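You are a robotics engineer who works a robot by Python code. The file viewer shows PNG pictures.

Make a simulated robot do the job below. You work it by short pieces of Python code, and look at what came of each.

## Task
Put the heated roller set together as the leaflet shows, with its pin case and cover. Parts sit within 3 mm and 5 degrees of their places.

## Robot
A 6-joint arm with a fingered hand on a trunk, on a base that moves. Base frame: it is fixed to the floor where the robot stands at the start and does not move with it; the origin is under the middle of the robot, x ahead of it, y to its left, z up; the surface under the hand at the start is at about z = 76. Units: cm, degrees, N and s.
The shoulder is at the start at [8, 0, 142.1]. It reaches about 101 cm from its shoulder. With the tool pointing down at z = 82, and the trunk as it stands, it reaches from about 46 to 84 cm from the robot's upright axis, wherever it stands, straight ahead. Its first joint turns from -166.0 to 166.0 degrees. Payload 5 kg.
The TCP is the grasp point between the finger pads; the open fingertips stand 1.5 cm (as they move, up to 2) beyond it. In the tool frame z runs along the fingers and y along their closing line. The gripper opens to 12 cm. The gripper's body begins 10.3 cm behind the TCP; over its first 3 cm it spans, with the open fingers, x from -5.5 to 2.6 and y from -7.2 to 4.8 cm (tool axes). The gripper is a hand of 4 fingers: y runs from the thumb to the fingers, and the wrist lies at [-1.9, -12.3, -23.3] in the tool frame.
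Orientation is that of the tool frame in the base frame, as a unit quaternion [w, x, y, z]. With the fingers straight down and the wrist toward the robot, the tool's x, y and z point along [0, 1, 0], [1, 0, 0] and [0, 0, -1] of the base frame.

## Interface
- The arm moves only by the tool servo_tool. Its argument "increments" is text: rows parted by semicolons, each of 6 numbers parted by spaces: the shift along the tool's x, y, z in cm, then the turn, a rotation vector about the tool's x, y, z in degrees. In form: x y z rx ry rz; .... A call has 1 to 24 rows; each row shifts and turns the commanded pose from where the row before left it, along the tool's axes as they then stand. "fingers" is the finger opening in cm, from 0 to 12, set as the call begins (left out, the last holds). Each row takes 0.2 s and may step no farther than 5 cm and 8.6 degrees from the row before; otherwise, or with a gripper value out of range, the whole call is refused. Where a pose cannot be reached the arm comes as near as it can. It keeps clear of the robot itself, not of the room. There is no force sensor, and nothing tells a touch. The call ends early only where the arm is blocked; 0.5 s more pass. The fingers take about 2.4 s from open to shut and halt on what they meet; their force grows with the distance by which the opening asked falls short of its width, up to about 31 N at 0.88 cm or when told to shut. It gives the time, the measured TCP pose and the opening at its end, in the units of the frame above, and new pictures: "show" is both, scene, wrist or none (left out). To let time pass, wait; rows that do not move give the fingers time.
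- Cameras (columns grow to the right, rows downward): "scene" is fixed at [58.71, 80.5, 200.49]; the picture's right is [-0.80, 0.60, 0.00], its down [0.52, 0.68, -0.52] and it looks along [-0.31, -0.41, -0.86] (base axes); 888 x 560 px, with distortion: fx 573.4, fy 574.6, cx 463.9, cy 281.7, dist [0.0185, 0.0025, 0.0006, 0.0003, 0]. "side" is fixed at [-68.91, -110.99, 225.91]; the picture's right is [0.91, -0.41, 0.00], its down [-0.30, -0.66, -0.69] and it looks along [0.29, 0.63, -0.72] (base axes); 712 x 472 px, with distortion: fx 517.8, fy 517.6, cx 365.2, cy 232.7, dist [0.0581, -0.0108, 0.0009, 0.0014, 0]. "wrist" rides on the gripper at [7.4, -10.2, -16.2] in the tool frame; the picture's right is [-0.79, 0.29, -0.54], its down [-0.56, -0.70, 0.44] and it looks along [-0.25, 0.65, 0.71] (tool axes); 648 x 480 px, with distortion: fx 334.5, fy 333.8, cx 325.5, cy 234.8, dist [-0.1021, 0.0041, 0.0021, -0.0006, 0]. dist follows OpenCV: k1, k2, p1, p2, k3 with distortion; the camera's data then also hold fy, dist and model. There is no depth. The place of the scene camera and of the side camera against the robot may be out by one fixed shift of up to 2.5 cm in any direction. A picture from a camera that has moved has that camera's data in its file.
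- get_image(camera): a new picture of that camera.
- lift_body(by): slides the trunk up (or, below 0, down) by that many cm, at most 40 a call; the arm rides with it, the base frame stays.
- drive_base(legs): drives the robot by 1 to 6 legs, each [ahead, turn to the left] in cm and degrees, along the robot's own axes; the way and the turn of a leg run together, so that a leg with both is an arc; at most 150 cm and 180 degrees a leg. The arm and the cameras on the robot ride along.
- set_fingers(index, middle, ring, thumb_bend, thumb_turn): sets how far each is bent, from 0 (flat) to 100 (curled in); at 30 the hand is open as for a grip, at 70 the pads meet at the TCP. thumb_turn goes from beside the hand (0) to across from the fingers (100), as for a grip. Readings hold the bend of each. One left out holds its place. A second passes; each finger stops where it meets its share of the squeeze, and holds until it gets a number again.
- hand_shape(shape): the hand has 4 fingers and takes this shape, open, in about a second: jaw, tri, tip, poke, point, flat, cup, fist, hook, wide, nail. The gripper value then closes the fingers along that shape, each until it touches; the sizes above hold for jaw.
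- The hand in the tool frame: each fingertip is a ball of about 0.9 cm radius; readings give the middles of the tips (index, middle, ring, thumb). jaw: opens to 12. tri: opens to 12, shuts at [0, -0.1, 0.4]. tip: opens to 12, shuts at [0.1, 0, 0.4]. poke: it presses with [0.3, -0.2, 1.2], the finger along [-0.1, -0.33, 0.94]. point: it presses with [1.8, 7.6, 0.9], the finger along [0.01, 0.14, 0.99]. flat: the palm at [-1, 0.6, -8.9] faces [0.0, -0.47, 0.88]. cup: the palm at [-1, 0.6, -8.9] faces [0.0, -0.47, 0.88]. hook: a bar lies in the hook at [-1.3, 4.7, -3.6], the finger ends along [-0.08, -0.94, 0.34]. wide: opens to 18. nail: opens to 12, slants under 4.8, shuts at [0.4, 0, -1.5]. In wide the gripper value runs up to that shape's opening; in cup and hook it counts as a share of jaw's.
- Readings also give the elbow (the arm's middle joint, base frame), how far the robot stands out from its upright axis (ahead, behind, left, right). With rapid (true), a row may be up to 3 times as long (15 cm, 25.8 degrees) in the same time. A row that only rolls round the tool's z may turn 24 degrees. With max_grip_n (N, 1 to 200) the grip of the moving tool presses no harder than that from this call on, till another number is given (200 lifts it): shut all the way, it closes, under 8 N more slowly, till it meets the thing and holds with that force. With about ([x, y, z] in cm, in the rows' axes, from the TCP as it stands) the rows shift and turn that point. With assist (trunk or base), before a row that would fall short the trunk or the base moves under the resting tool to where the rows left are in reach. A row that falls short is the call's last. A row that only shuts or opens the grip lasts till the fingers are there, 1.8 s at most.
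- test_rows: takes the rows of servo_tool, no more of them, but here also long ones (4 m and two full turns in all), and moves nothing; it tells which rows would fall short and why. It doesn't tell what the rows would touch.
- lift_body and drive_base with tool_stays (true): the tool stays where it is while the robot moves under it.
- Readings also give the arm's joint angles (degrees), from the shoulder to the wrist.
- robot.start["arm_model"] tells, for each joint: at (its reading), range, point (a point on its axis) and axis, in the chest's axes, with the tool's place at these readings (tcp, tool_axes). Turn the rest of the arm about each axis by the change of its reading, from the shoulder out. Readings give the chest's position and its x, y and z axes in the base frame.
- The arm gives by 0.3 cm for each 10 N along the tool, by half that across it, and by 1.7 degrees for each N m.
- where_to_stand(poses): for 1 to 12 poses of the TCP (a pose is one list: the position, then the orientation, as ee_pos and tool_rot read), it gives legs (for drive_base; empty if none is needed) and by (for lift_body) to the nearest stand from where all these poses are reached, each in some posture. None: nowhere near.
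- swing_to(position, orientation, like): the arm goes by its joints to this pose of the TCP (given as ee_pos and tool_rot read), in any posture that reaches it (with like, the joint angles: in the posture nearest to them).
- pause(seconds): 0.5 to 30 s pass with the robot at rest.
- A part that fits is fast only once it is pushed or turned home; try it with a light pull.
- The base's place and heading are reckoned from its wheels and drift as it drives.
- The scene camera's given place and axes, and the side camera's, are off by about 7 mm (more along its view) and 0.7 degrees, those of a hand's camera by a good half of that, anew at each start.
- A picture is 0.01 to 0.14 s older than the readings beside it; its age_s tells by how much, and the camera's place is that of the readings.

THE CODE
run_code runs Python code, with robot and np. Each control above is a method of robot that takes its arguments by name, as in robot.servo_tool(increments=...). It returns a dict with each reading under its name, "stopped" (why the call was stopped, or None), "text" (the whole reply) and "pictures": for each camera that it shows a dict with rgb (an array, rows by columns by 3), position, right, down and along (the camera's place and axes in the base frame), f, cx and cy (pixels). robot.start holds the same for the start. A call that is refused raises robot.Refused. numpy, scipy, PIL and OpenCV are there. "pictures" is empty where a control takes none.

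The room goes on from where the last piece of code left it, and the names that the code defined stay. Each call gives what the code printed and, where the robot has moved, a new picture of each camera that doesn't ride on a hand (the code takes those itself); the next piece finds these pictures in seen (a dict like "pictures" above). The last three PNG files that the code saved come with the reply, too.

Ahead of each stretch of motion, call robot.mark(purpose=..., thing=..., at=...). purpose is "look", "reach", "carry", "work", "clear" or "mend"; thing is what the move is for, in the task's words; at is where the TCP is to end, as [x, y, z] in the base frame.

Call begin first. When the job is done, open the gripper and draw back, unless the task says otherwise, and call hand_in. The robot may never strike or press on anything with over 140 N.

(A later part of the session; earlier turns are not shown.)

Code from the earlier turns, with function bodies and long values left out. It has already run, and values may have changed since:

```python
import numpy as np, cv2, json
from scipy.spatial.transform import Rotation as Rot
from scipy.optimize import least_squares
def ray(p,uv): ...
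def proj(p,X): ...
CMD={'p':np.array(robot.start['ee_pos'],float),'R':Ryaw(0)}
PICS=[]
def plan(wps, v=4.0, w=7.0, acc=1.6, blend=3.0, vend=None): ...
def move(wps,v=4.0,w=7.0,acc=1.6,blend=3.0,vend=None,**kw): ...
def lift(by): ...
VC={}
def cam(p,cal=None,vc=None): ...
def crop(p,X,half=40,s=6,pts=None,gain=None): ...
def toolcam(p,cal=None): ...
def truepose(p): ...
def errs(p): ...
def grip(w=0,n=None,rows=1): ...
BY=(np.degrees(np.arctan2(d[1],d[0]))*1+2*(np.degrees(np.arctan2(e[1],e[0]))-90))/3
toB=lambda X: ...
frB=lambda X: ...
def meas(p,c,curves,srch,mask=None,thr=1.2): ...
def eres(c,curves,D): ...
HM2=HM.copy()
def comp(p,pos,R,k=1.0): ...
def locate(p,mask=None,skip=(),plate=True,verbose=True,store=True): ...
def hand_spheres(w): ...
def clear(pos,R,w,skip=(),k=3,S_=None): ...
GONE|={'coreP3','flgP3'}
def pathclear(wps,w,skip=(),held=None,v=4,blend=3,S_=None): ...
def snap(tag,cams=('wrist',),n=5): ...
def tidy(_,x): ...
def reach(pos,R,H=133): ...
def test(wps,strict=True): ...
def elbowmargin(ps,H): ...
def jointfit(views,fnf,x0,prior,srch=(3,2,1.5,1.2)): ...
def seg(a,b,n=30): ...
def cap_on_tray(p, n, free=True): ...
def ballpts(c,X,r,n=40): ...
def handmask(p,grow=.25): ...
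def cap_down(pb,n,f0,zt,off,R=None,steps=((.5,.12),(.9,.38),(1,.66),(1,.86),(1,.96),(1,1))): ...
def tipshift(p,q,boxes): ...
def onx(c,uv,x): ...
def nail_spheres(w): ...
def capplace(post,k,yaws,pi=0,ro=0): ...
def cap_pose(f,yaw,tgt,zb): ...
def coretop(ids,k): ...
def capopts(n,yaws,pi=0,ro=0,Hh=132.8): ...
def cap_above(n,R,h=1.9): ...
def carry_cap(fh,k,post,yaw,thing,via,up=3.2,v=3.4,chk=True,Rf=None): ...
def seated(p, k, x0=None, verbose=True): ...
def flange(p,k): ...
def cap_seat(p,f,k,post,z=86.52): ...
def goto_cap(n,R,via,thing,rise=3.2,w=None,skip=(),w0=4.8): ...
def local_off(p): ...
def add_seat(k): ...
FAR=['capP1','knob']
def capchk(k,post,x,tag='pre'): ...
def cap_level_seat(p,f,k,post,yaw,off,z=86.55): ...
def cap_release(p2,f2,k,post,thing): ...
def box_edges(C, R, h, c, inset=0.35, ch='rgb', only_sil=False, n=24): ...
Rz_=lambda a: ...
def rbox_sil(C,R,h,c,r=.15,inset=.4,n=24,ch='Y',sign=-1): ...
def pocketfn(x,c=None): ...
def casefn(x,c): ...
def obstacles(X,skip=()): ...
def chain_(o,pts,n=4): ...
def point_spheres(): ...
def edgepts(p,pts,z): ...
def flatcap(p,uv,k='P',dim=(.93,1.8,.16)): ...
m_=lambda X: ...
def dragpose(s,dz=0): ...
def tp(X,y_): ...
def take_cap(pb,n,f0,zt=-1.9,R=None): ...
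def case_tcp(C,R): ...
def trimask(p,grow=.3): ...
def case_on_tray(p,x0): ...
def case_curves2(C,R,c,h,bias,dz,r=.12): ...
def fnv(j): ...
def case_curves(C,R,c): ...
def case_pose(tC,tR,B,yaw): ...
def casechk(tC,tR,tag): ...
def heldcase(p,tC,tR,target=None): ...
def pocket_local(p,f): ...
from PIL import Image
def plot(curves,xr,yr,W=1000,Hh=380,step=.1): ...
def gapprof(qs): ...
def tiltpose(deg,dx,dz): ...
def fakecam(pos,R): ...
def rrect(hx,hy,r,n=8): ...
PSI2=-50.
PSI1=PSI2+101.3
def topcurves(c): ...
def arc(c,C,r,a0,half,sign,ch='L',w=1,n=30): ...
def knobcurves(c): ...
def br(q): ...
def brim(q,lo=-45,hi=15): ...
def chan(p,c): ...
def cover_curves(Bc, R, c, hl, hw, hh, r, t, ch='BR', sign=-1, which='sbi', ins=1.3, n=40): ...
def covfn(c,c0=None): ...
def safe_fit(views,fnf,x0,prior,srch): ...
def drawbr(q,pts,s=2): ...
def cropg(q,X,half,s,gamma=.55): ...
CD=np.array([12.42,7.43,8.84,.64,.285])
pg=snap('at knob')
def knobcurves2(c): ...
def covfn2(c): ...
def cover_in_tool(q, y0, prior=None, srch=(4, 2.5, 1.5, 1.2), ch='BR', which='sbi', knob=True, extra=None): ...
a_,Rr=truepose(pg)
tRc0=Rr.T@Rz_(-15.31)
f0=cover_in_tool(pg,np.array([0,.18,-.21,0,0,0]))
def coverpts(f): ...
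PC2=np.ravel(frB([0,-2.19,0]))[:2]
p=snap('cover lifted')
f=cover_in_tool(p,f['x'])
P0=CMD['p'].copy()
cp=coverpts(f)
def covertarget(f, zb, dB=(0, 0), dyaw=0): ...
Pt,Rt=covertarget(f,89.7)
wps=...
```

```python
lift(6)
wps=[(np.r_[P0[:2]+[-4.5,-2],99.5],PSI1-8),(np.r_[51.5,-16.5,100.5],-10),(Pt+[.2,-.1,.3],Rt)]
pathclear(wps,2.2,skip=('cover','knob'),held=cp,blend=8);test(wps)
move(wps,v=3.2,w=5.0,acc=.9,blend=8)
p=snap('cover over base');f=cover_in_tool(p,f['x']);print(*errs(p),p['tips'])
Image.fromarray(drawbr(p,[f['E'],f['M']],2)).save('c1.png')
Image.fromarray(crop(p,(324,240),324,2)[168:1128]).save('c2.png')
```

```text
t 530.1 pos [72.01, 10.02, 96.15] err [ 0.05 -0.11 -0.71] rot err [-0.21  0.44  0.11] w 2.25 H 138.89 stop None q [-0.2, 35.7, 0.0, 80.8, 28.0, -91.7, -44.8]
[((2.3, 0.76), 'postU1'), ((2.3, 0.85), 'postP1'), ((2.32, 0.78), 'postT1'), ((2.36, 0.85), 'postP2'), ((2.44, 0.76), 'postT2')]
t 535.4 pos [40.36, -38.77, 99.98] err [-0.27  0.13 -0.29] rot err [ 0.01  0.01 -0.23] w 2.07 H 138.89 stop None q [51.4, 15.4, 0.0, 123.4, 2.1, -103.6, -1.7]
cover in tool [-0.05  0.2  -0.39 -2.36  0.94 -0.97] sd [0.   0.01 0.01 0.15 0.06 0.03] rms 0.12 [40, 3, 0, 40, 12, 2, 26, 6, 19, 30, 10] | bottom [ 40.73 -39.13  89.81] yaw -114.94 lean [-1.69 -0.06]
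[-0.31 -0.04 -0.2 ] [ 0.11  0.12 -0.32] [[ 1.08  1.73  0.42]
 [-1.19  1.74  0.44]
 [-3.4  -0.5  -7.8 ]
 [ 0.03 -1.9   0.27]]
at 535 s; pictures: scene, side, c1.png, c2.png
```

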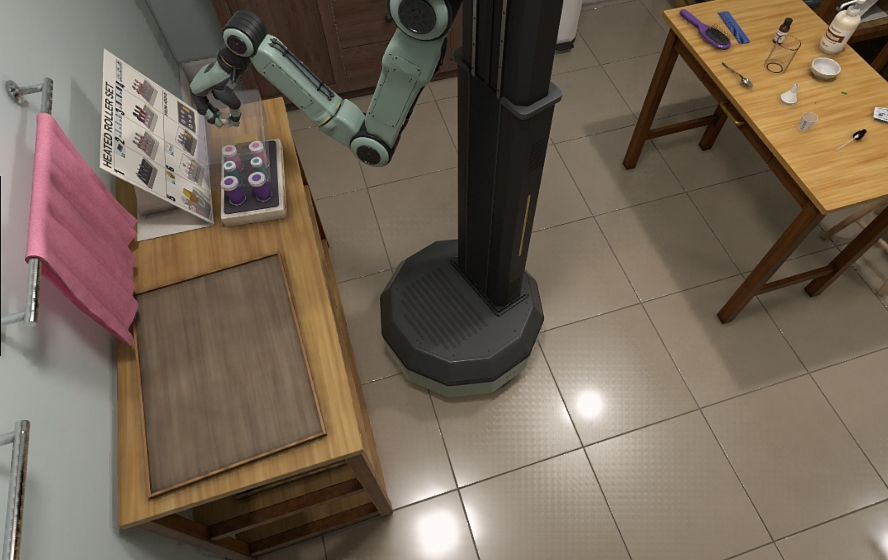

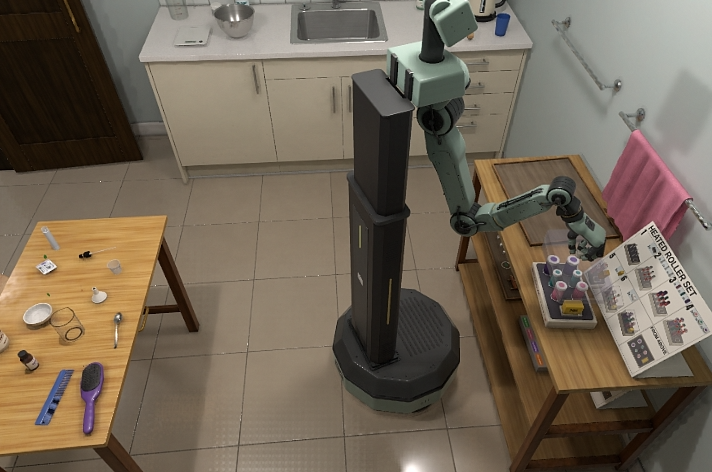

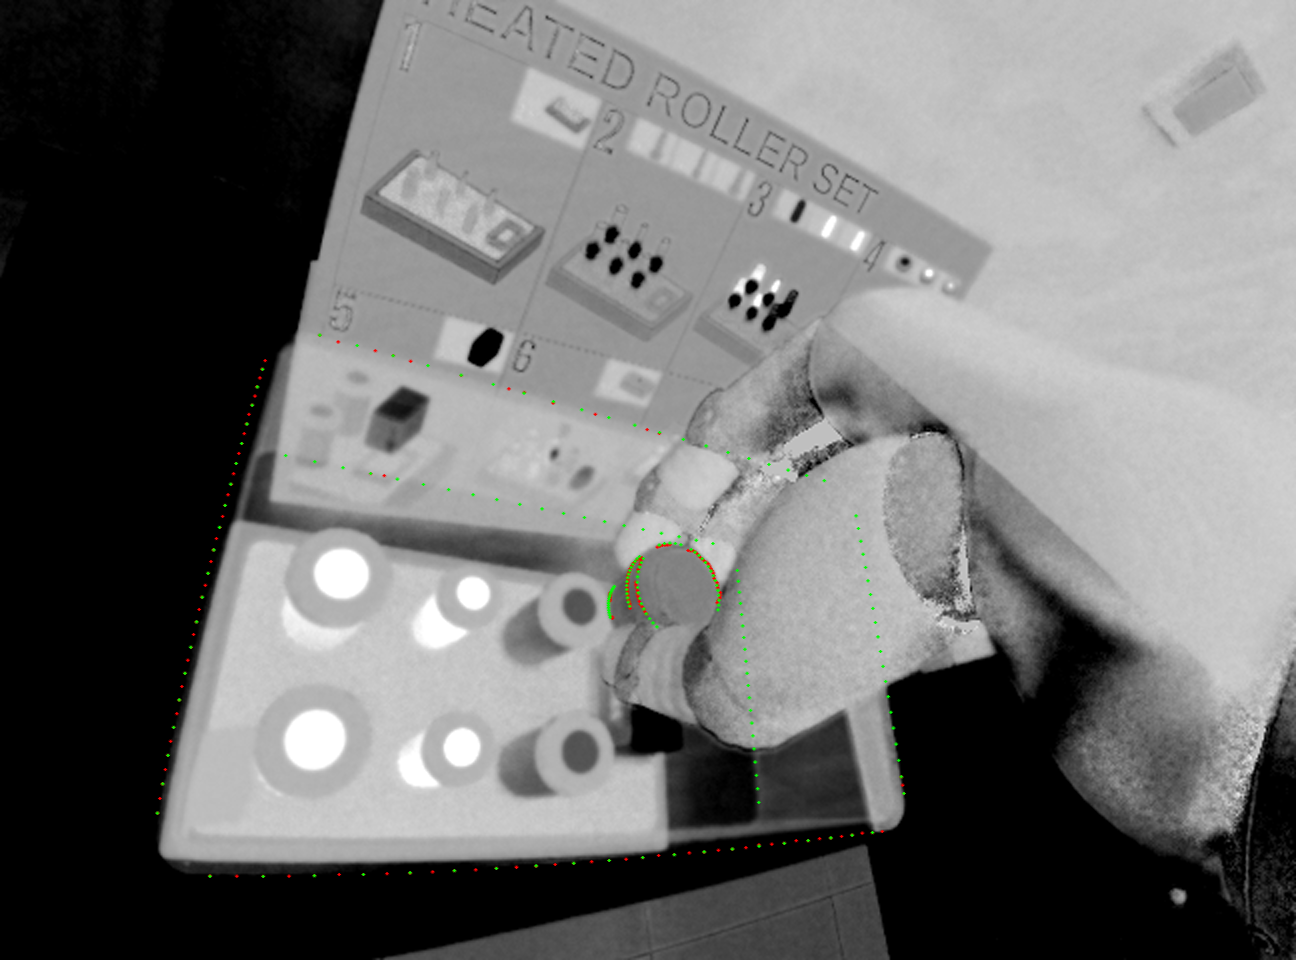

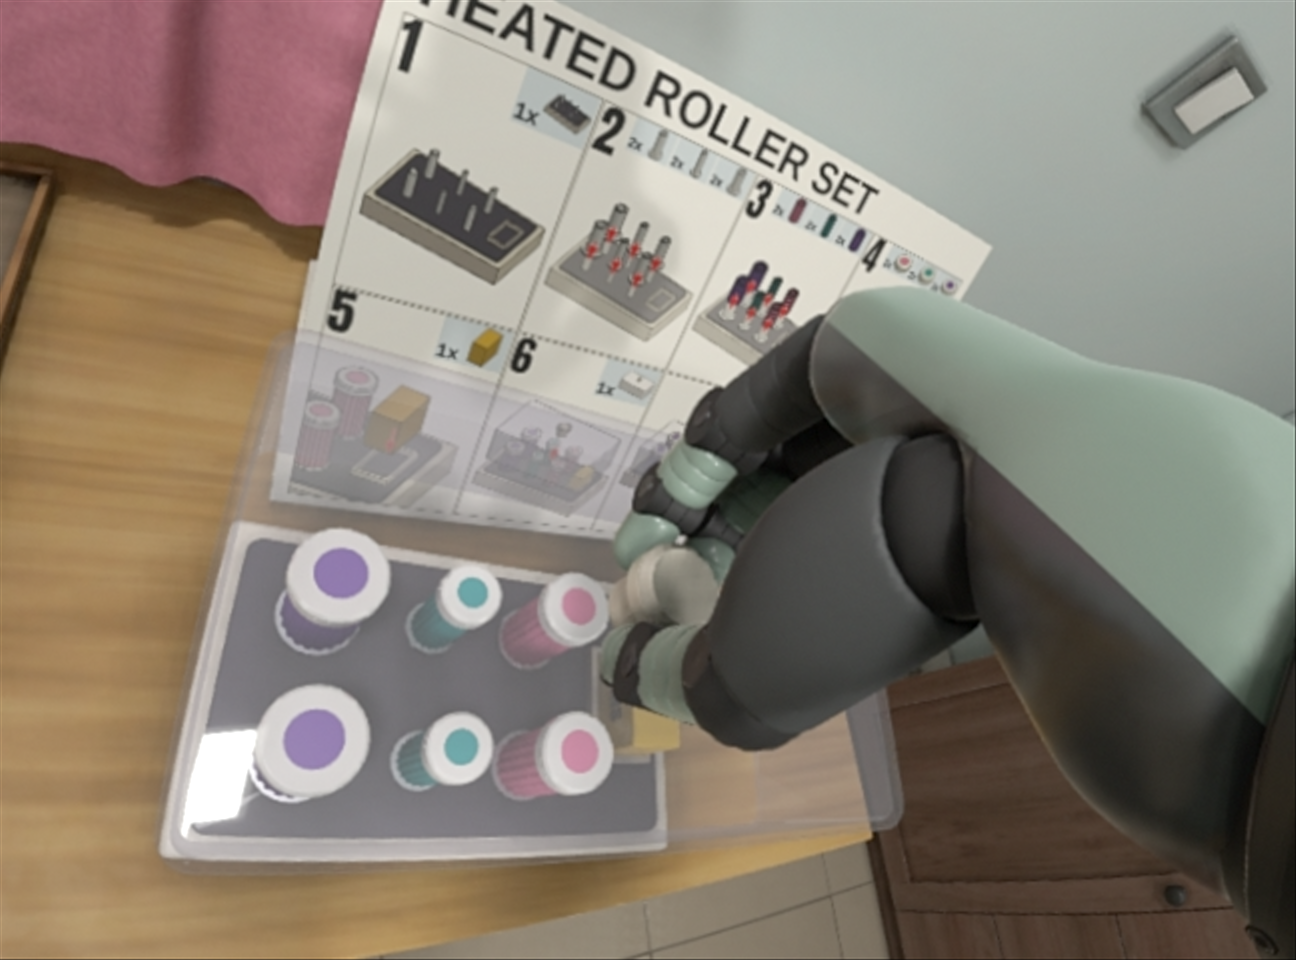

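```python
def plate2(c):
    b=np.ravel(toB(c['position']))
    def fn(x):
        xp,xm,yp,ym,zt,zb,yaw=x;o=[];Q=Rz_(yaw);ctr=np.array([0,-2.19,0])
        for a,e,d,n in [((xp,yp-1.2),(xp,ym+1.2),(1,0),44),((xm,yp-1.2),(xm,ym+1.2),(-1,0),44),((xp-1.2,yp),(xm+1.2,yp),(0,1),26),((xp-1.2,ym),(4,ym),(0,-1),5),((-4,ym),(xm+1.2,ym),(0,-1),5)]:
            out=(b[:2]-{(1,0):(7,0),(-1,0):(-7,0),(0,1):(0,9.84),(0,-1):(0,-14.25)}[d])@np.array(d)
            X=np.c_[np.linspace(a,e,n),np.full(n,zb if out>0 else zt)];X=(X-ctr)@Q.T+ctr;o.append((frB(X),frB(X+[.1*d[0],.1*d[1],0]),1,'L',1))
        return o
    return fn
good=[]
for q in PICS:
    if q.get('cam')!='wrist' or 'f32' not in q or q['id'] not in VC or not np.any(VC[q['id']]): continue
    b=np.ravel(toB(cam(q)['position']))
    if abs(b[0])<26 and -12<b[1]<30 and 94<b[2]<112 and q['id']<p['id']: good.append(q['id'])
print(len(good),good)
sel=good[::max(1,len(good)//36)]
vs=[(PICS[i],cam(PICS[i]),HM2) for i in sel]
gp=jointfit(vs,plate2,np.array([6.96,-6.97,9.84,-14.22,80.5,80.15,0]),np.array([.3,.3,.3,.3,.3,.3,1]),srch=(2,1.5))
print(gp['x'],gp['rms'],gp['n'])
```

```text
89 [16, 17, 18, 19, 20, 21, 22, 23, 24, 25, 26, 31, 32, 33, 34, 39, 40, 41, 42, 47, 48, 49, 50, 57, 73, 74, 75, 76, 81, 99, 100, 101, 102, 107, 108, 109, 110, 115, 116, 117, 118, 123, 131, 132, 136, 137, 138, 139, 140, 146, 147, 148, 149, 152, 170, 180, 182, 185, 186, 187, 188, 189, 203, 204, 205, 215, 216, 217, 222, 223, 224, 229, 230, 231, 237, 238, 239, 252, 253, 254, 259, 261, 262, 263, 264, 265, 266, 267, 268]
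[  7.07  -7.01   9.83 -14.31  80.36  80.33  -0.04] 0.09052212985843565 [45, 46, 0, 0, 58, 61, 83, 72, 90, 82, 81, 83, 99, 95, 85, 82, 78, 74, 63, 63, 60, 0, 79, 76, 70, 92, 81, 62, 0, 89, 79, 71, 71, 48, 61, 57, 60, 72, 71, 78, 75, 70, 68, 68, 79]
at 535 s; pictures: none, as the robot has not moved
```

```python
def enh(q,s=3,box=(60,150,470,460),pts=()):
    x0,y0,x1,y1=box;I=np.log(np.maximum(q['f32'],6)).astype(np.float32)
    hp=I-cv2.GaussianBlur(I,(0,0),5);m=hp.mean(2,keepdims=True);im=np.clip(128+m*500+(hp-m)*1600,0,255).astype(np.uint8)
    im=cv2.resize(im[y0:y1,x0:x1],None,fx=s,fy=s,interpolation=cv2.INTER_CUBIC)
    for k,ps_ in enumerate(pts):
        for u in ps_:
            if np.abs(u).max()<2000: cv2.circle(im,tuple(int(round(((z-o+.5)*s-.5)*16)) for z,o in zip(u,(x0,y0))),16,[(255,0,0),(0,255,0),(0,200,255),(255,255,0)][k],-1,cv2.LINE_AA,4)
    return im
p2=snap('cover over base 2',n=12)
Image.fromarray(enh(p2,4,pts=[f['E'],f['M']])).save('c1.png')
```

```text
at 535 s; pictures: c1.png
```

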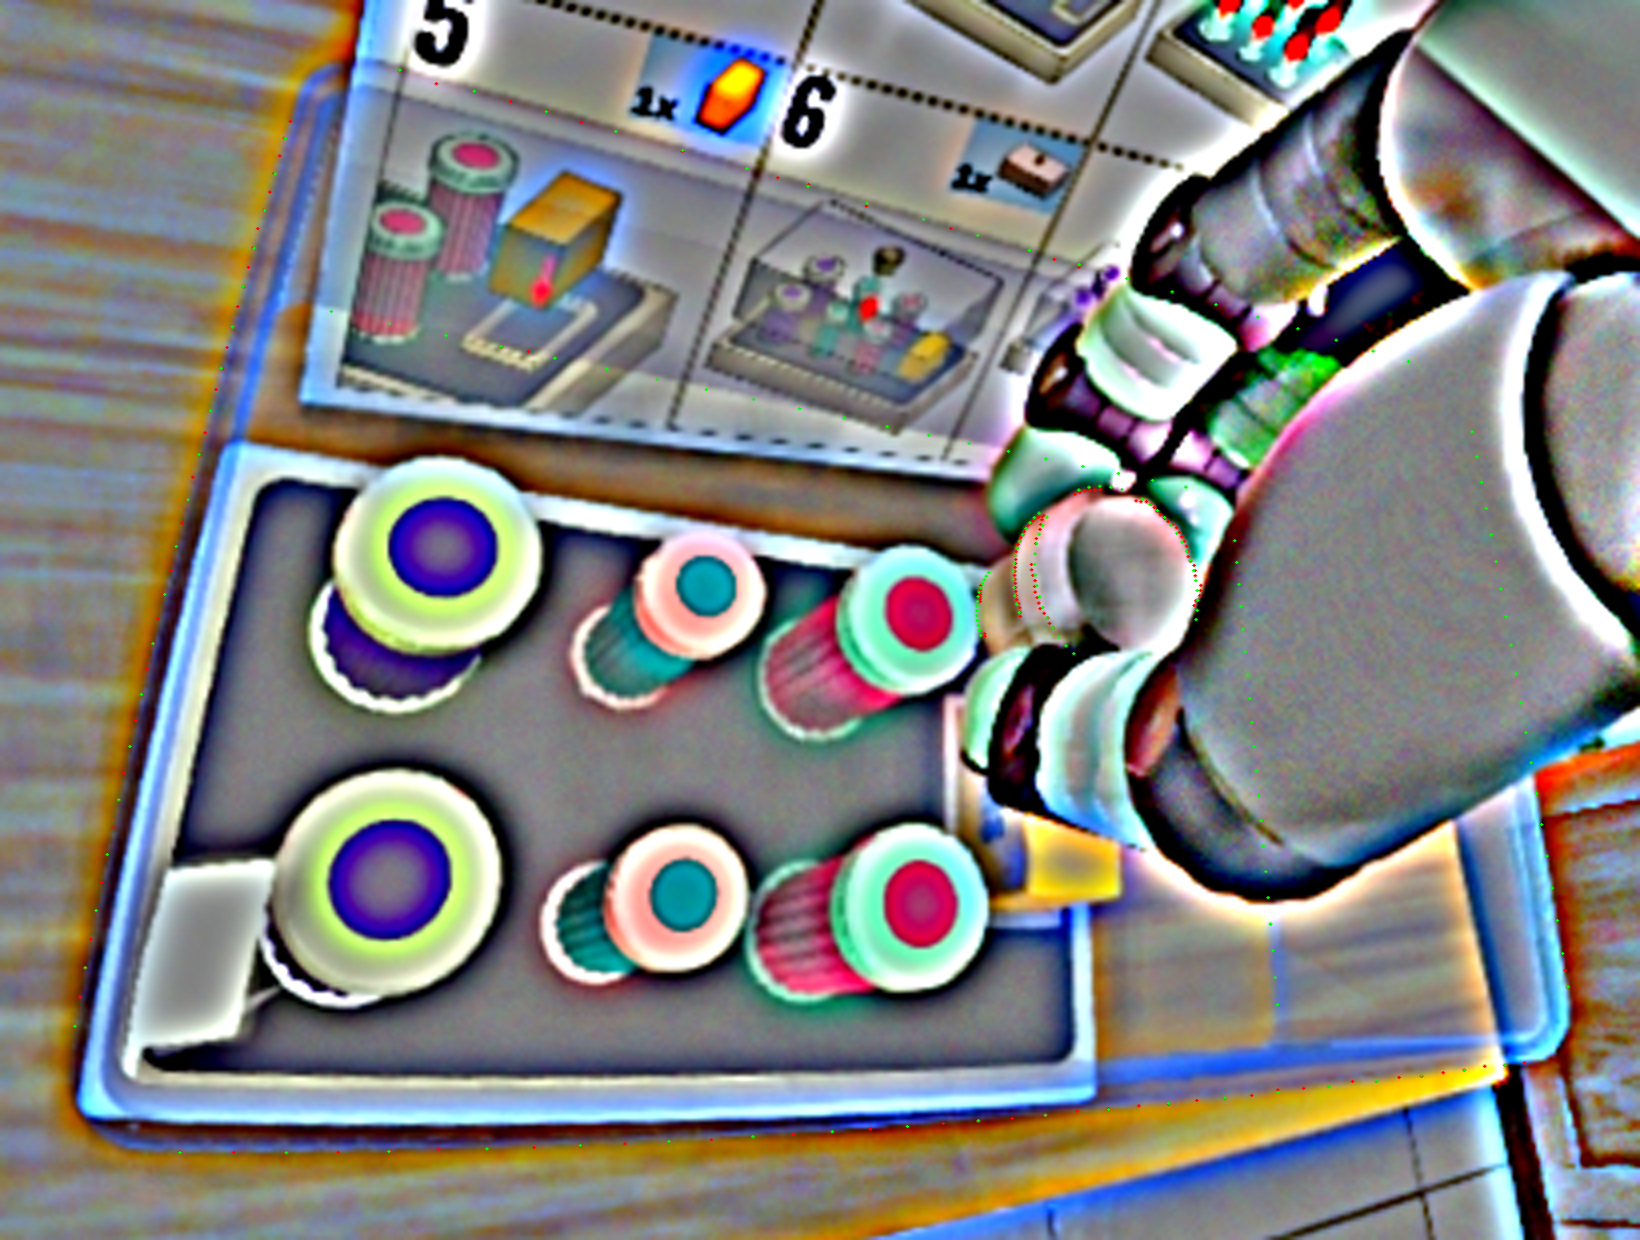

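```python
def cover_fit(q,y0,srch=(2.5,1.5,1.2,1.2),thr=.55,prior=None,verbose=True):
    c=toolcam(q);m=((HM2>0)|(trimask(q)>0)).astype(np.uint8);m[372:,352:]=0;m[345:,425:]=0;mk=trimask(q,.1)
    def pose(y):
        R=Rot.from_rotvec(np.radians(y[3:6])).as_matrix()@tRc0;return y[:3]-R[:,2]*(87.57-76.92),R
    def fc(y): B_,R=pose(y);return cover_curves(B_,R,c,*CD,n=70,ins=1.0)
    def fk_(y):
        B_,R=pose(y);v=dict(position=R.T@(c['position']-B_));C=lambda z:np.array([0,0,z-76.92])
        cv=[arc(v,C(88.19),1.49,180,45,-1),arc(v,C(88.18),1.5,-105,18,-1,n=10),arc(v,C(88.18),1.5,-15,45,-1,w=.7),arc(v,C(87.57),1.5,-40,35,-1,w=.7),arc(v,C(85.76),1.11,-35,30,-1)]
        return [(B_+a@R.T,B_+b@R.T,s,h,w*.5) for a,b,s,h,w in cv]
    x=np.array(y0,float);prior=np.array([.3,.3,.1,3,3,3.]) if prior is None else prior
    for s_ in srch:
        D=meas(q,c,fc(x),s_,m,thr);K=meas(q,c,fk_(x),min(s_,2.5),mk)
        s=least_squares(lambda y:np.r_[eres(c,fc(y),D),eres(c,fk_(y),K),(y-y0)/prior*.3],x,loss='cauchy',f_scale=.15*s_+.1);x=s.x
    B_,R=pose(x);a_,Rr=truepose(q)
    f=dict(x=x,tB=B_,tR=R,B=a_+Rr@B_,R=Rr@R,E=np.vstack([d[1] for d in D+K]),M=np.vstack([proj(c,cv[0][::3]) for cv in fc(x)+fk_(x)]),rms=np.sqrt(np.median(s.fun**2)),n=[int(d[0].sum()) for d in D+K])
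    f['yaw']=np.degrees(np.arctan2(f['R'][1,0],f['R'][0,0]));f['b']=np.ravel(toB(f['B']))-[0,-2.19,0];up=Rz_(-BY)@f['R'][:,2]
    if verbose:
        print('in tool',x,'rms %.2f'%f['rms'],f['n'],'res',[round(float(np.median(((proj(c,cv[0][d[0]])-d[1])*d[2]).sum(1))),2) for cv,d in zip(fc(x)+fk_(x),D+K) if d[0].any()])
        cs=[np.ravel(toB(f['B']+f['R']@[-sy*12.13,sx*7.14,0]))-[sx*7.14,-2.19+sy*12.13,0] for sx,sy in((-1,1),(1,1),(1,-1),(-1,-1))]
        print('  off plate centre',f['b'],'yaw off %.2f'%(f['yaw']-BY+90),'lean in B',np.degrees(up[:2]),'corners',*cs)
    return f
mloc=lambda q:((HM2>0)|(trimask(q)>0)).astype(np.uint8)
for i in (269,270,271,272): print(i,PICS[i]['tag'])
fa=cover_fit(PICS[270],f0['x']);fa=cover_fit(PICS[272],np.array([0,.27,-.38,-1.1,-.3,0]))
locate(p2,mask=mloc(p2),skip=FAR);f=cover_fit(p2,f['x'])
Image.fromarray(enh(p2,4,pts=[f['E'],f['M']])).save('c1.png')
```

```text
269 above knob
270 at knob
271 knob gripped
272 cover lifted
in tool [ 0.02  0.15 -0.26 -0.09  0.01  0.  ] rms 0.12 [70, 21, 17, 70, 39, 46, 27, 10, 30, 30, 30] res [0.01, 0.6, -0.21, 0.01, -0.08, 0.05, 0.22, 0.08, 0.09, -0.03, -0.03]
  off plate centre [ 6.85 57.91 76.96] yaw off 100.32 lean in B [-0.01 -0.1 ] corners [ 3.33 36.59 76.94] [-13.51  50.64  76.96] [10.36 79.24 76.97] [27.2  65.19 76.95]
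in tool [-0.01  0.27 -0.38 -1.14 -0.32  0.07] rms 0.13 [70, 24, 18, 66, 39, 47, 29, 8, 24, 30, 30] res [0.04, 0.41, -0.16, -0.06, -0.19, 0.09, 0.12, -0.03, 0.03, -0.03, -0.02]
  off plate centre [ 7.04 58.31 80.01] yaw off 100.32 lean in B [-0.55 -1.08] corners [ 3.53 36.99 79.74] [-13.32  51.03  79.97] [10.55 79.64 80.28] [27.39 65.59 80.04]
view 274 vc [-0.03  0.11 -0.05 -0.08  0.03  0.06] sd [0.03 0.04 0.04] plate n 84 rms 0.12 capU3[-0.2  0.2] capU4[0.2 0.3] capT3[-0.8  0.2] capT4[-0.5  0.2]
  true-cmd [-0.34  0.07 -0.25] [ 0.03  0.15 -0.26]
in tool [-0.05  0.19 -0.37 -2.61  0.86 -0.97] rms 0.12 [70, 24, 13, 70, 39, 25, 26, 5, 20, 30, 9] res [-0.04, -0.04, 0.94, 0.02, 0.27, -0.32, -0.42, 0.54, -0.09, 0.56, 0.53]
  off plate centre [ 0.11  0.   89.74] yaw off 0.76 lean in B [-1.69 -0.52] corners [-0.04 -0.09 89.64] [-0.05  0.09 90.06] [ 0.27  0.1  89.85] [ 0.28 -0.09 89.43]
at 535 s; pictures: c1.png
```

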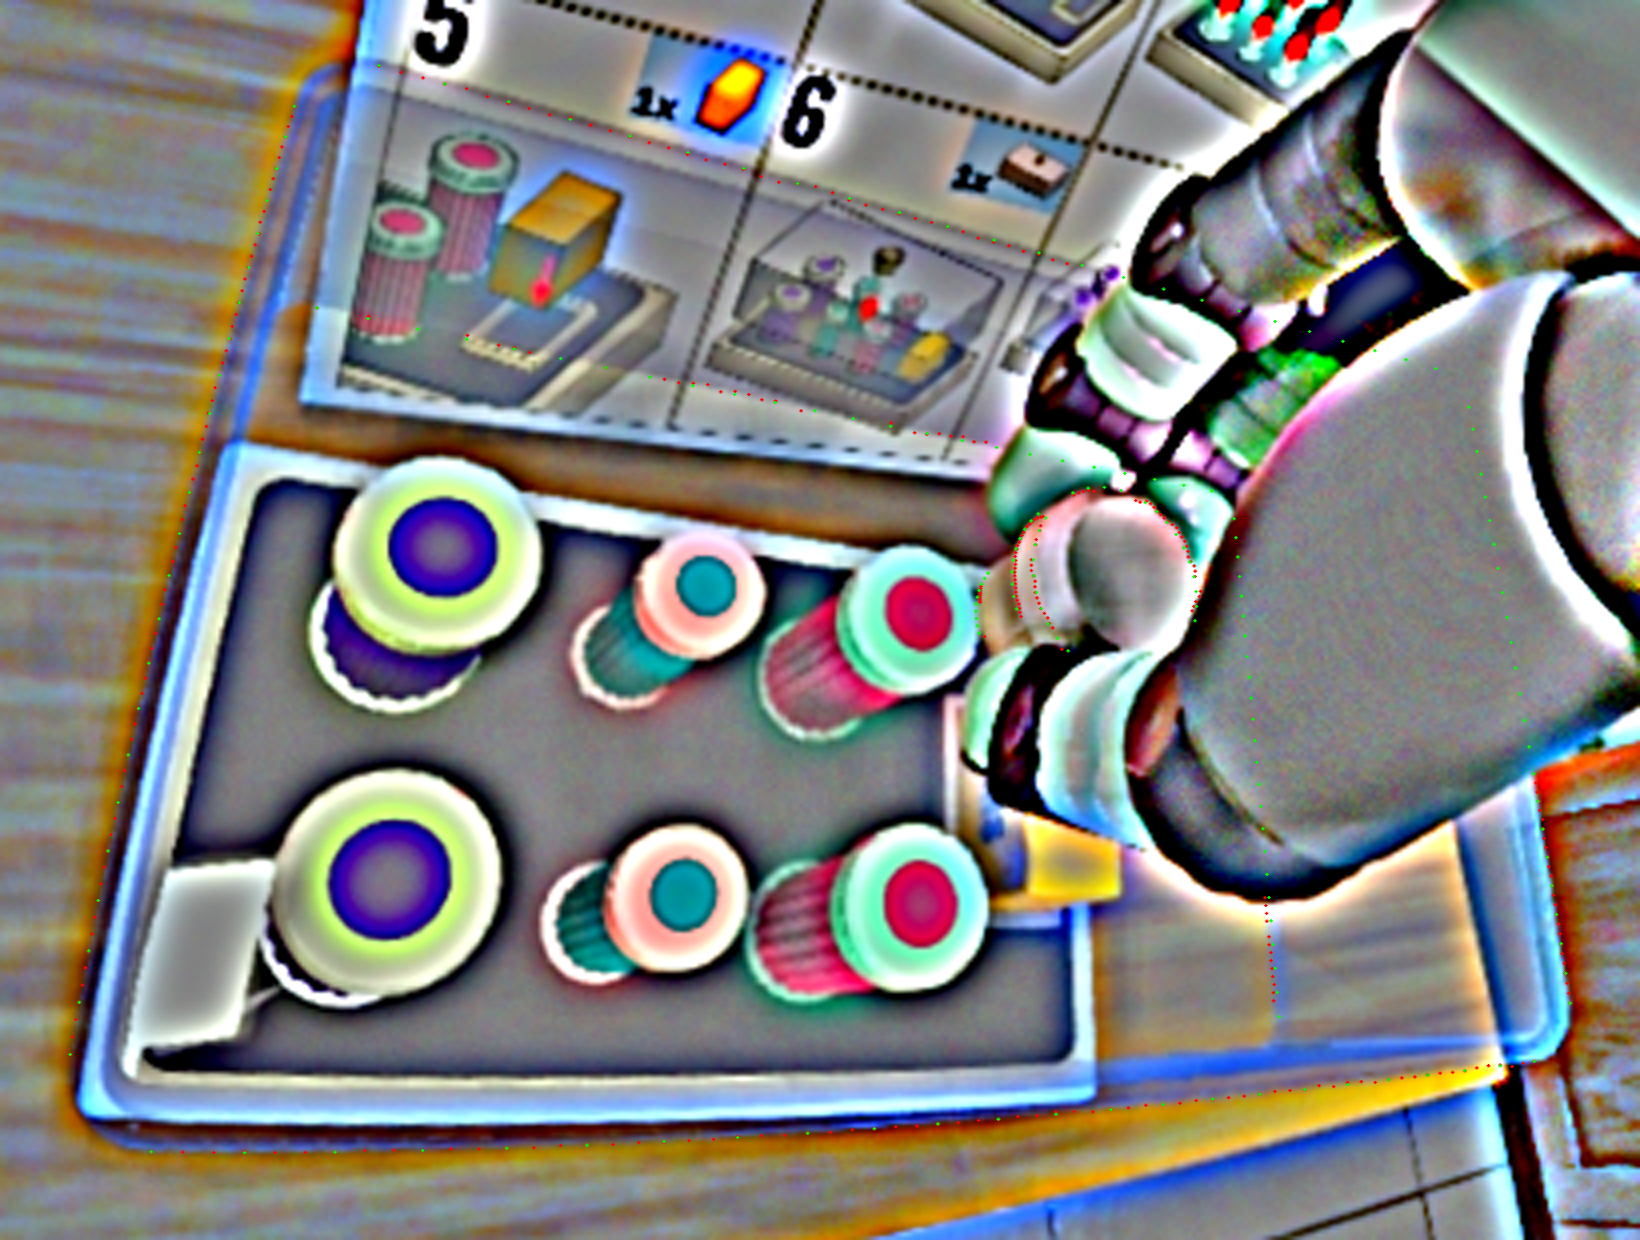

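```python
def covercmd(q,f,zb,dB=(0,0),dyaw=0):
    Pw,Rw=covertarget(f,zb,dB,dyaw);return comp(q,Pw,Rw)
P1,R1=covercmd(p2,f,81.5);Pm,_=covercmd(p2,f,88.0);print(P1,Pm)
test([(Pm,R1),(P1,R1)])
move([(Pm,R1),(P1,R1)],v=1.4,acc=.5,blend=1)
p=snap('cover 1 cm up',n=12);locate(p,mask=mloc(p),skip=FAR);f=cover_fit(p,f['x'],srch=(3.5,2.5,1.5,1.2));print(p['tips'])
Image.fromarray(enh(p,4,pts=[f['E'],f['M']])).save('c1.png')
Image.fromarray(crop(p,(265,300),200,4)[200:1440]).save('c2.png')
```

```text
[ 40.84 -38.9   92.04] [ 40.84 -38.9   98.54]
t 537.5 pos [40.64, -38.9, 91.86] err [-0.2  -0.   -0.18] rot err [ 0.09  0.24 -0.08] w 2.07 H 138.89 stop None q [50.2, 9.5, 0.0, 115.8, 0.0, -91.3, -1.6]
view 275 vc [-0.05  0.07 -0.3   0.01  0.02 -0.01] sd [0.02 0.02 0.03] plate n 84 rms 0.07 capU3[-0.2  0.1] capU4[ 0.3 -0. ] capT4[-0.4 -0.1]
  true-cmd [-0.33  0.08 -0.31] [ 0.01  0.27 -0.04]
in tool [-0.    0.23 -0.46 -1.3   1.29 -0.99] rms 0.17 [67, 21, 17, 67, 27, 0, 24, 0, 20, 27, 30] res [0.01, 0.63, -0.21, 0.05, 0.22, -0.14, -0.38, 0.16, 0.27]
  off plate centre [-0.14  0.2  81.53] yaw off 0.21 lean in B [ 1.13 -0.85] corners [-0.18  0.17 81.85] [-0.19  0.23 81.57] [-0.1   0.23 81.21] [-0.1   0.17 81.49]
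[[ 1.1   1.52  0.44]
 [-1.19  1.74  0.44]
 [-3.4  -0.5  -7.8 ]
 [ 0.03 -1.9   0.27]]
at 538 s; pictures: scene, side, c1.png, c2.png
```

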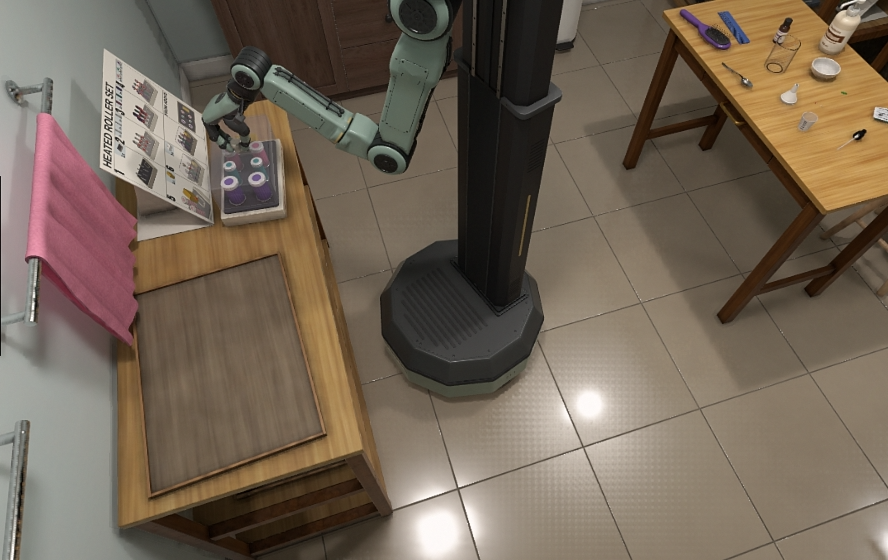

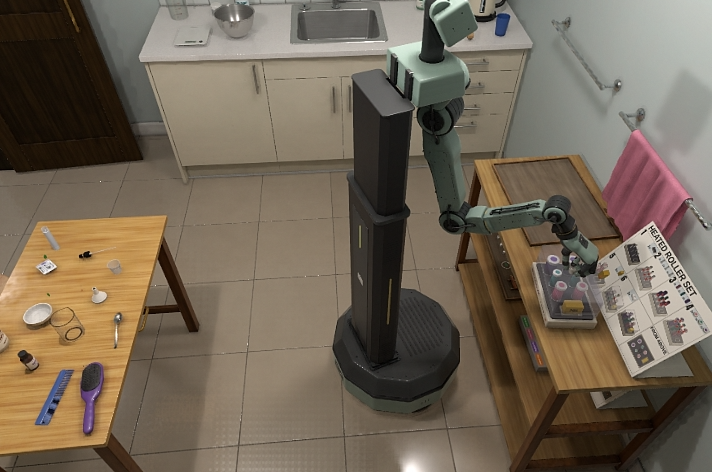

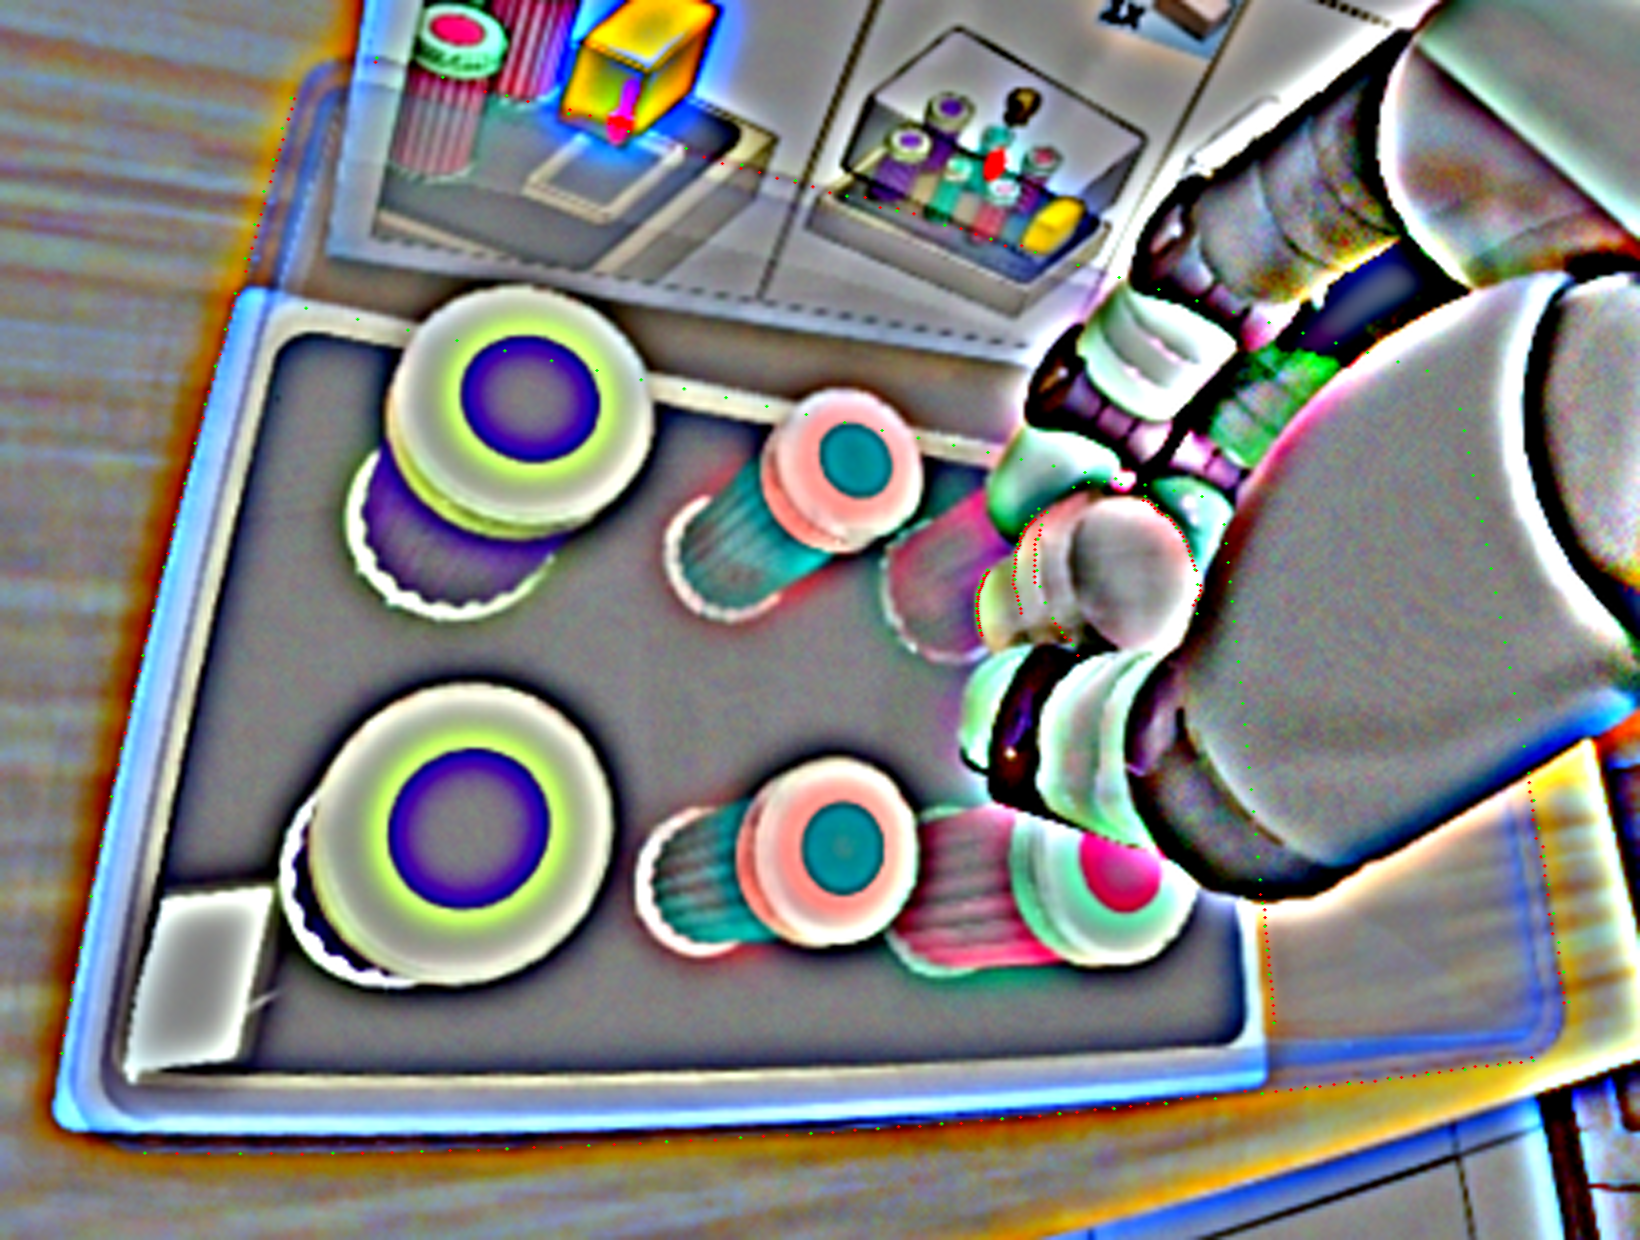

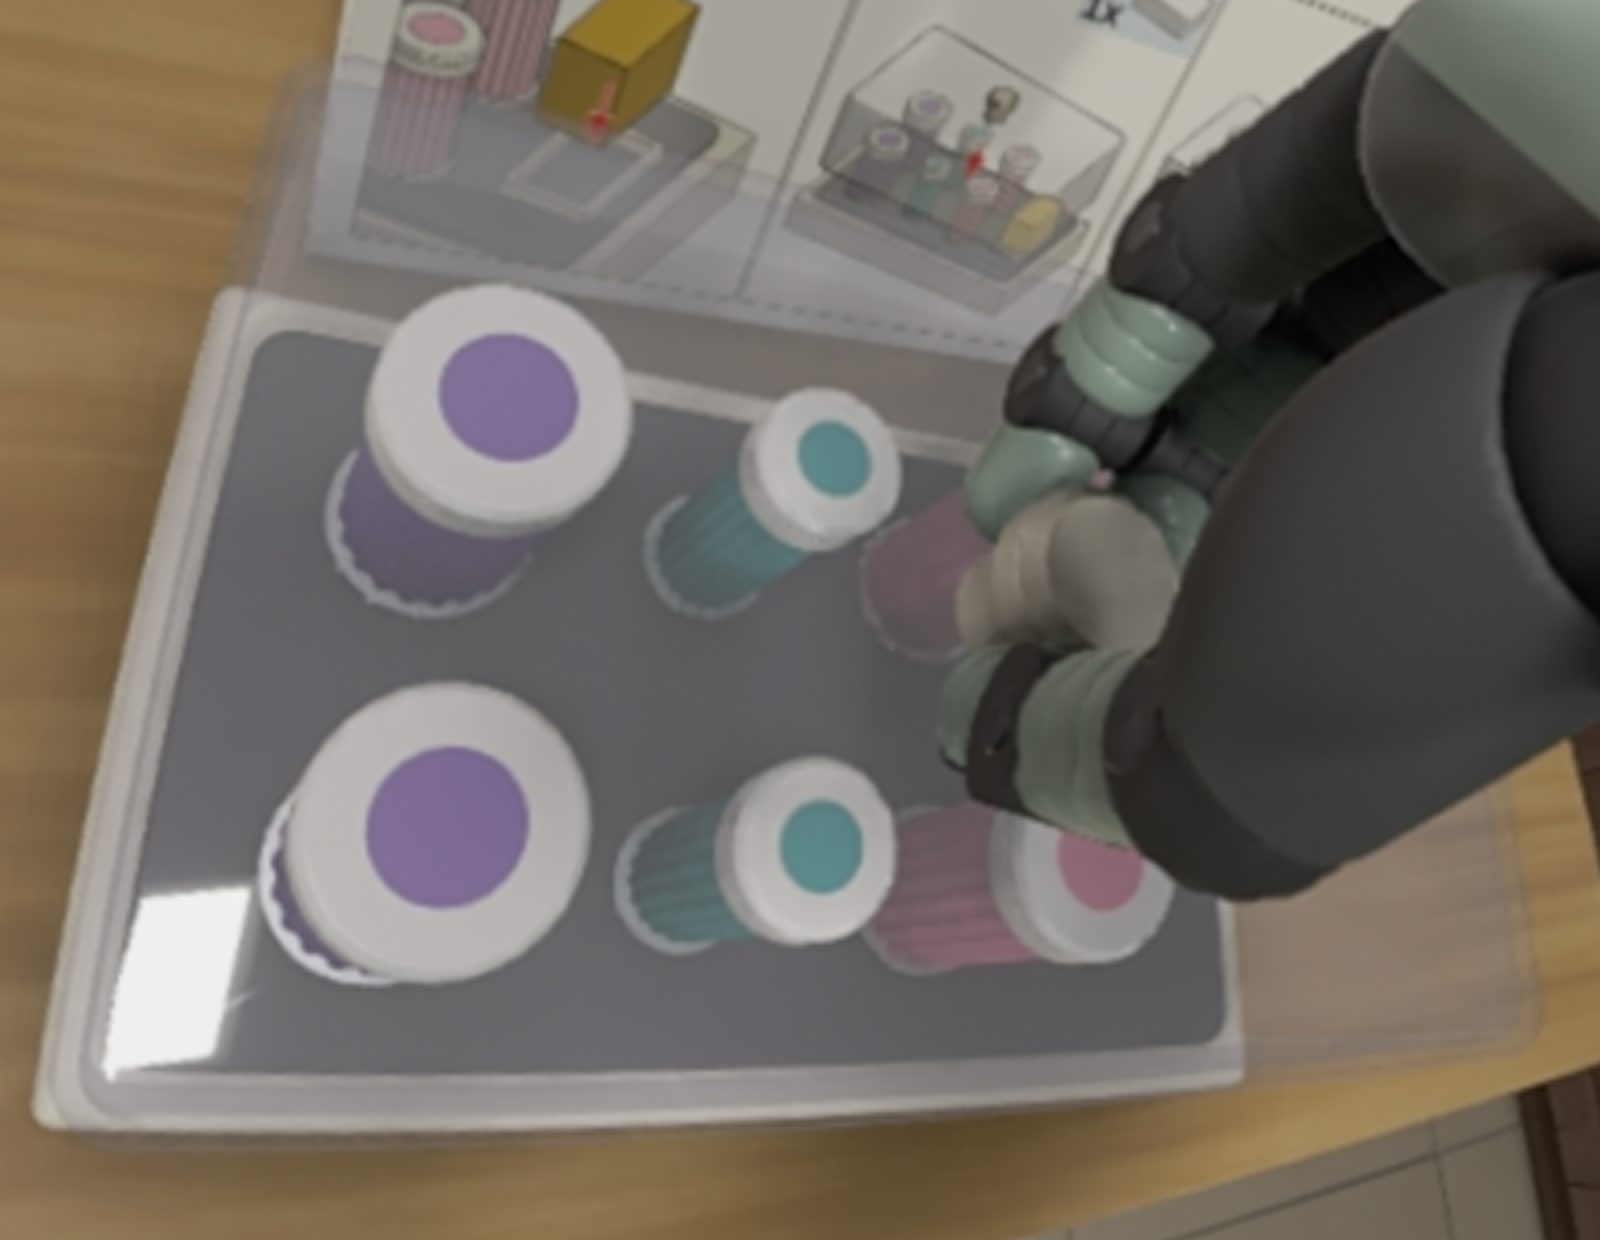

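```python
def glint(q):
    I=q['f32'];L=I.min(2);m=(L>0.93*np.percentile(L,99.97)).astype(np.uint8);n,lab,st,ce=cv2.connectedComponentsWithStats(m)
    best=[k for k in range(1,n) if ce[k][0]<200 and st[k,4]>150];k=max(best,key=lambda k:st[k,4]);cnt=max(cv2.findContours((lab==k).astype(np.uint8),cv2.RETR_EXTERNAL,cv2.CHAIN_APPROX_NONE)[0],key=len)
    ap=cv2.approxPolyDP(cv2.convexHull(cnt),3,True)[:,0].astype(float);return ap
ims=[]
for i in(141,142,145,269,270,272,274,275):
    try:
        ap=glint(PICS[i]);print(i,ap.tolist());ims.append(crop(PICS[i],ap.mean(0),45,5,[ap],gain=1))
    except Exception as e: print(i,e)
while len(ims)<8: ims.append(ims[0]*0)
Image.fromarray(np.vstack([np.hstack(ims[:4]),np.hstack(ims[4:])])).save('c1.png')
```

```text
141 [[31.0, 210.0], [72.0, 224.0], [43.0, 252.0], [2.0, 238.0]]
142 [[23.0, 185.0], [68.0, 203.0], [38.0, 235.0], [0.0, 221.0], [0.0, 208.0]]
145 [[28.0, 200.0], [71.0, 215.0], [43.0, 244.0], [0.0, 230.0]]
269 [[160.0, 336.0], [143.0, 370.0], [101.0, 369.0], [120.0, 335.0]]
270 [[159.0, 330.0], [143.0, 366.0], [100.0, 365.0], [117.0, 328.0]]
272 [[169.0, 323.0], [152.0, 359.0], [110.0, 357.0], [127.0, 321.0]]
274 [[126.0, 366.0], [118.0, 406.0], [92.0, 417.0], [102.0, 369.0]]
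275 [[126.0, 373.0], [118.0, 411.0], [92.0, 418.0], [101.0, 376.0]]
at 538 s; pictures: c1.png
```

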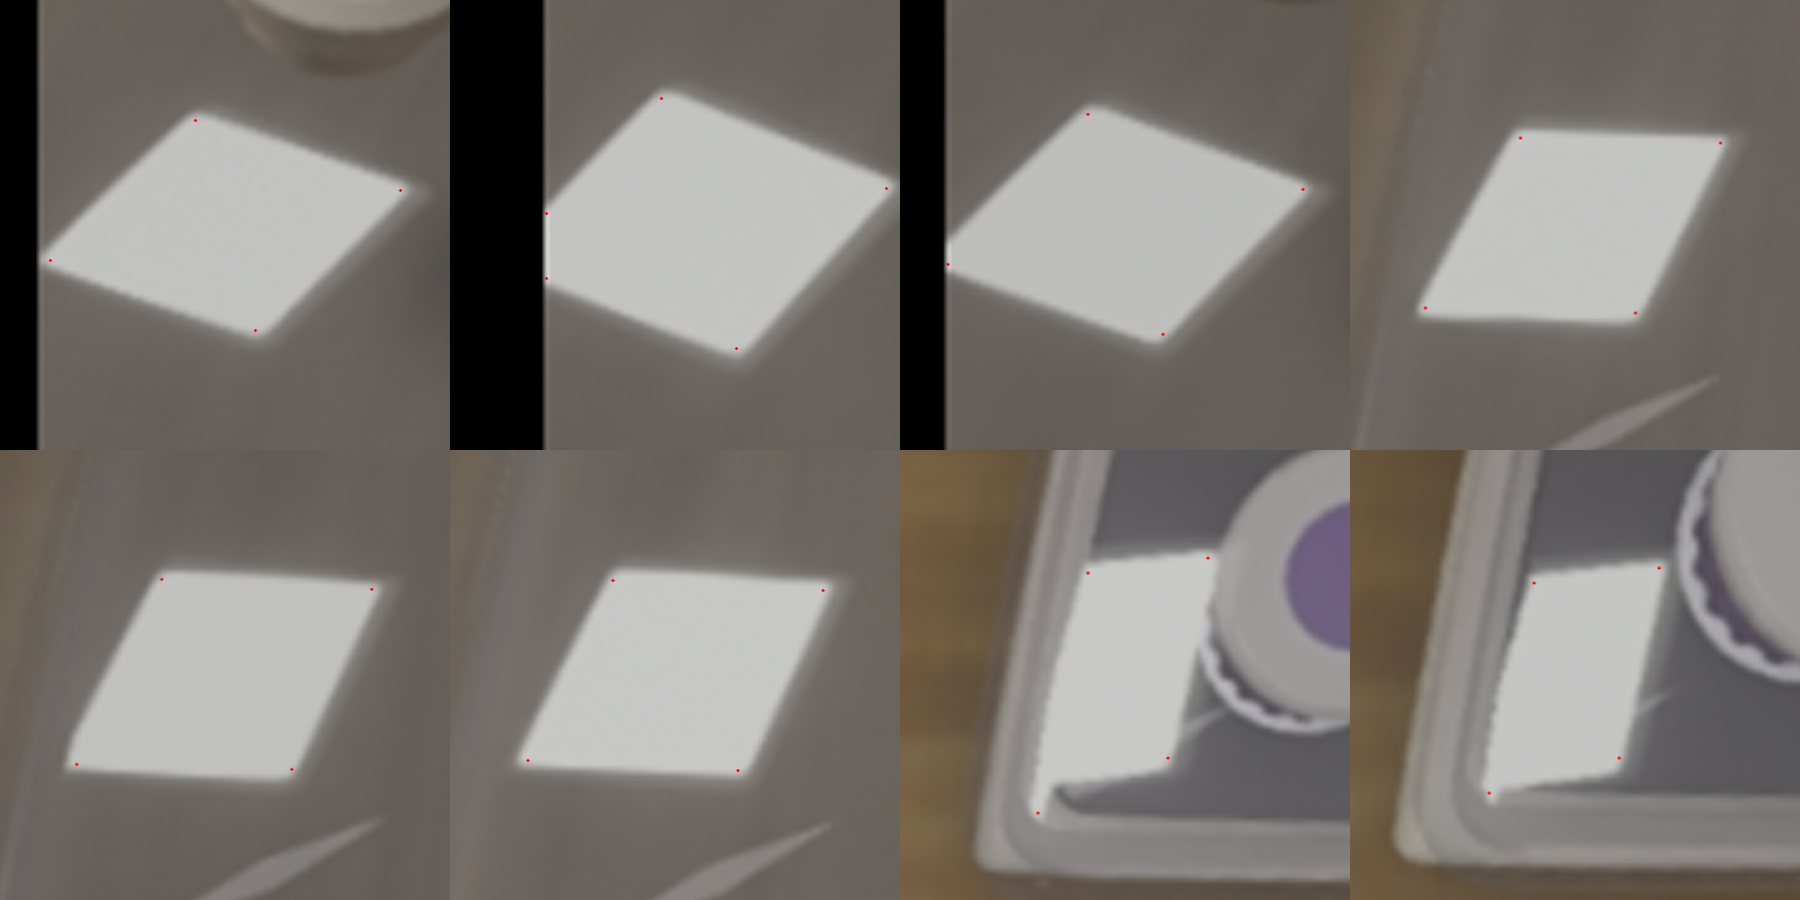

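```python
def reflray(q,uv,n=np.array([0,0,1.]),P_=np.array([0,0,85.76])):
    c=cam(q);d=ray(c,uv);t=((P_-c['position'])@n)/(d@n);X=c['position']+t[:,None]*d;return X,d-2*(d@n)[:,None]*n
for i in(141,145,269,270,274,275):
    q=PICS[i];zz=85.76 if i<273 else (98.6 if i==274 else 90.35)
    X,d=reflray(q,glint(q),P_=np.array([0,0,zz]))
    print(i,[np.round((X+((Z-X[:,2])/d[:,2])[:,None]*d)[:,:2],0).tolist() for Z in(240,)])
```

```text
141 [[[58.0, 60.0], [76.0, 56.0], [67.0, 42.0], [50.0, 45.0]]]
145 [[[57.0, 62.0], [74.0, 59.0], [66.0, 44.0], [49.0, 47.0]]]
269 [[[89.0, 38.0], [79.0, 24.0], [62.0, 28.0], [71.0, 42.0]]]
270 [[[88.0, 41.0], [79.0, 25.0], [62.0, 29.0], [70.0, 44.0]]]
274 [[[54.0, -38.0], [40.0, -31.0], [40.0, -22.0], [56.0, -30.0]]]
275 [[[47.0, -38.0], [34.0, -30.0], [35.0, -21.0], [49.0, -28.0]]]
at 538 s; pictures: none, as the robot has not moved
```

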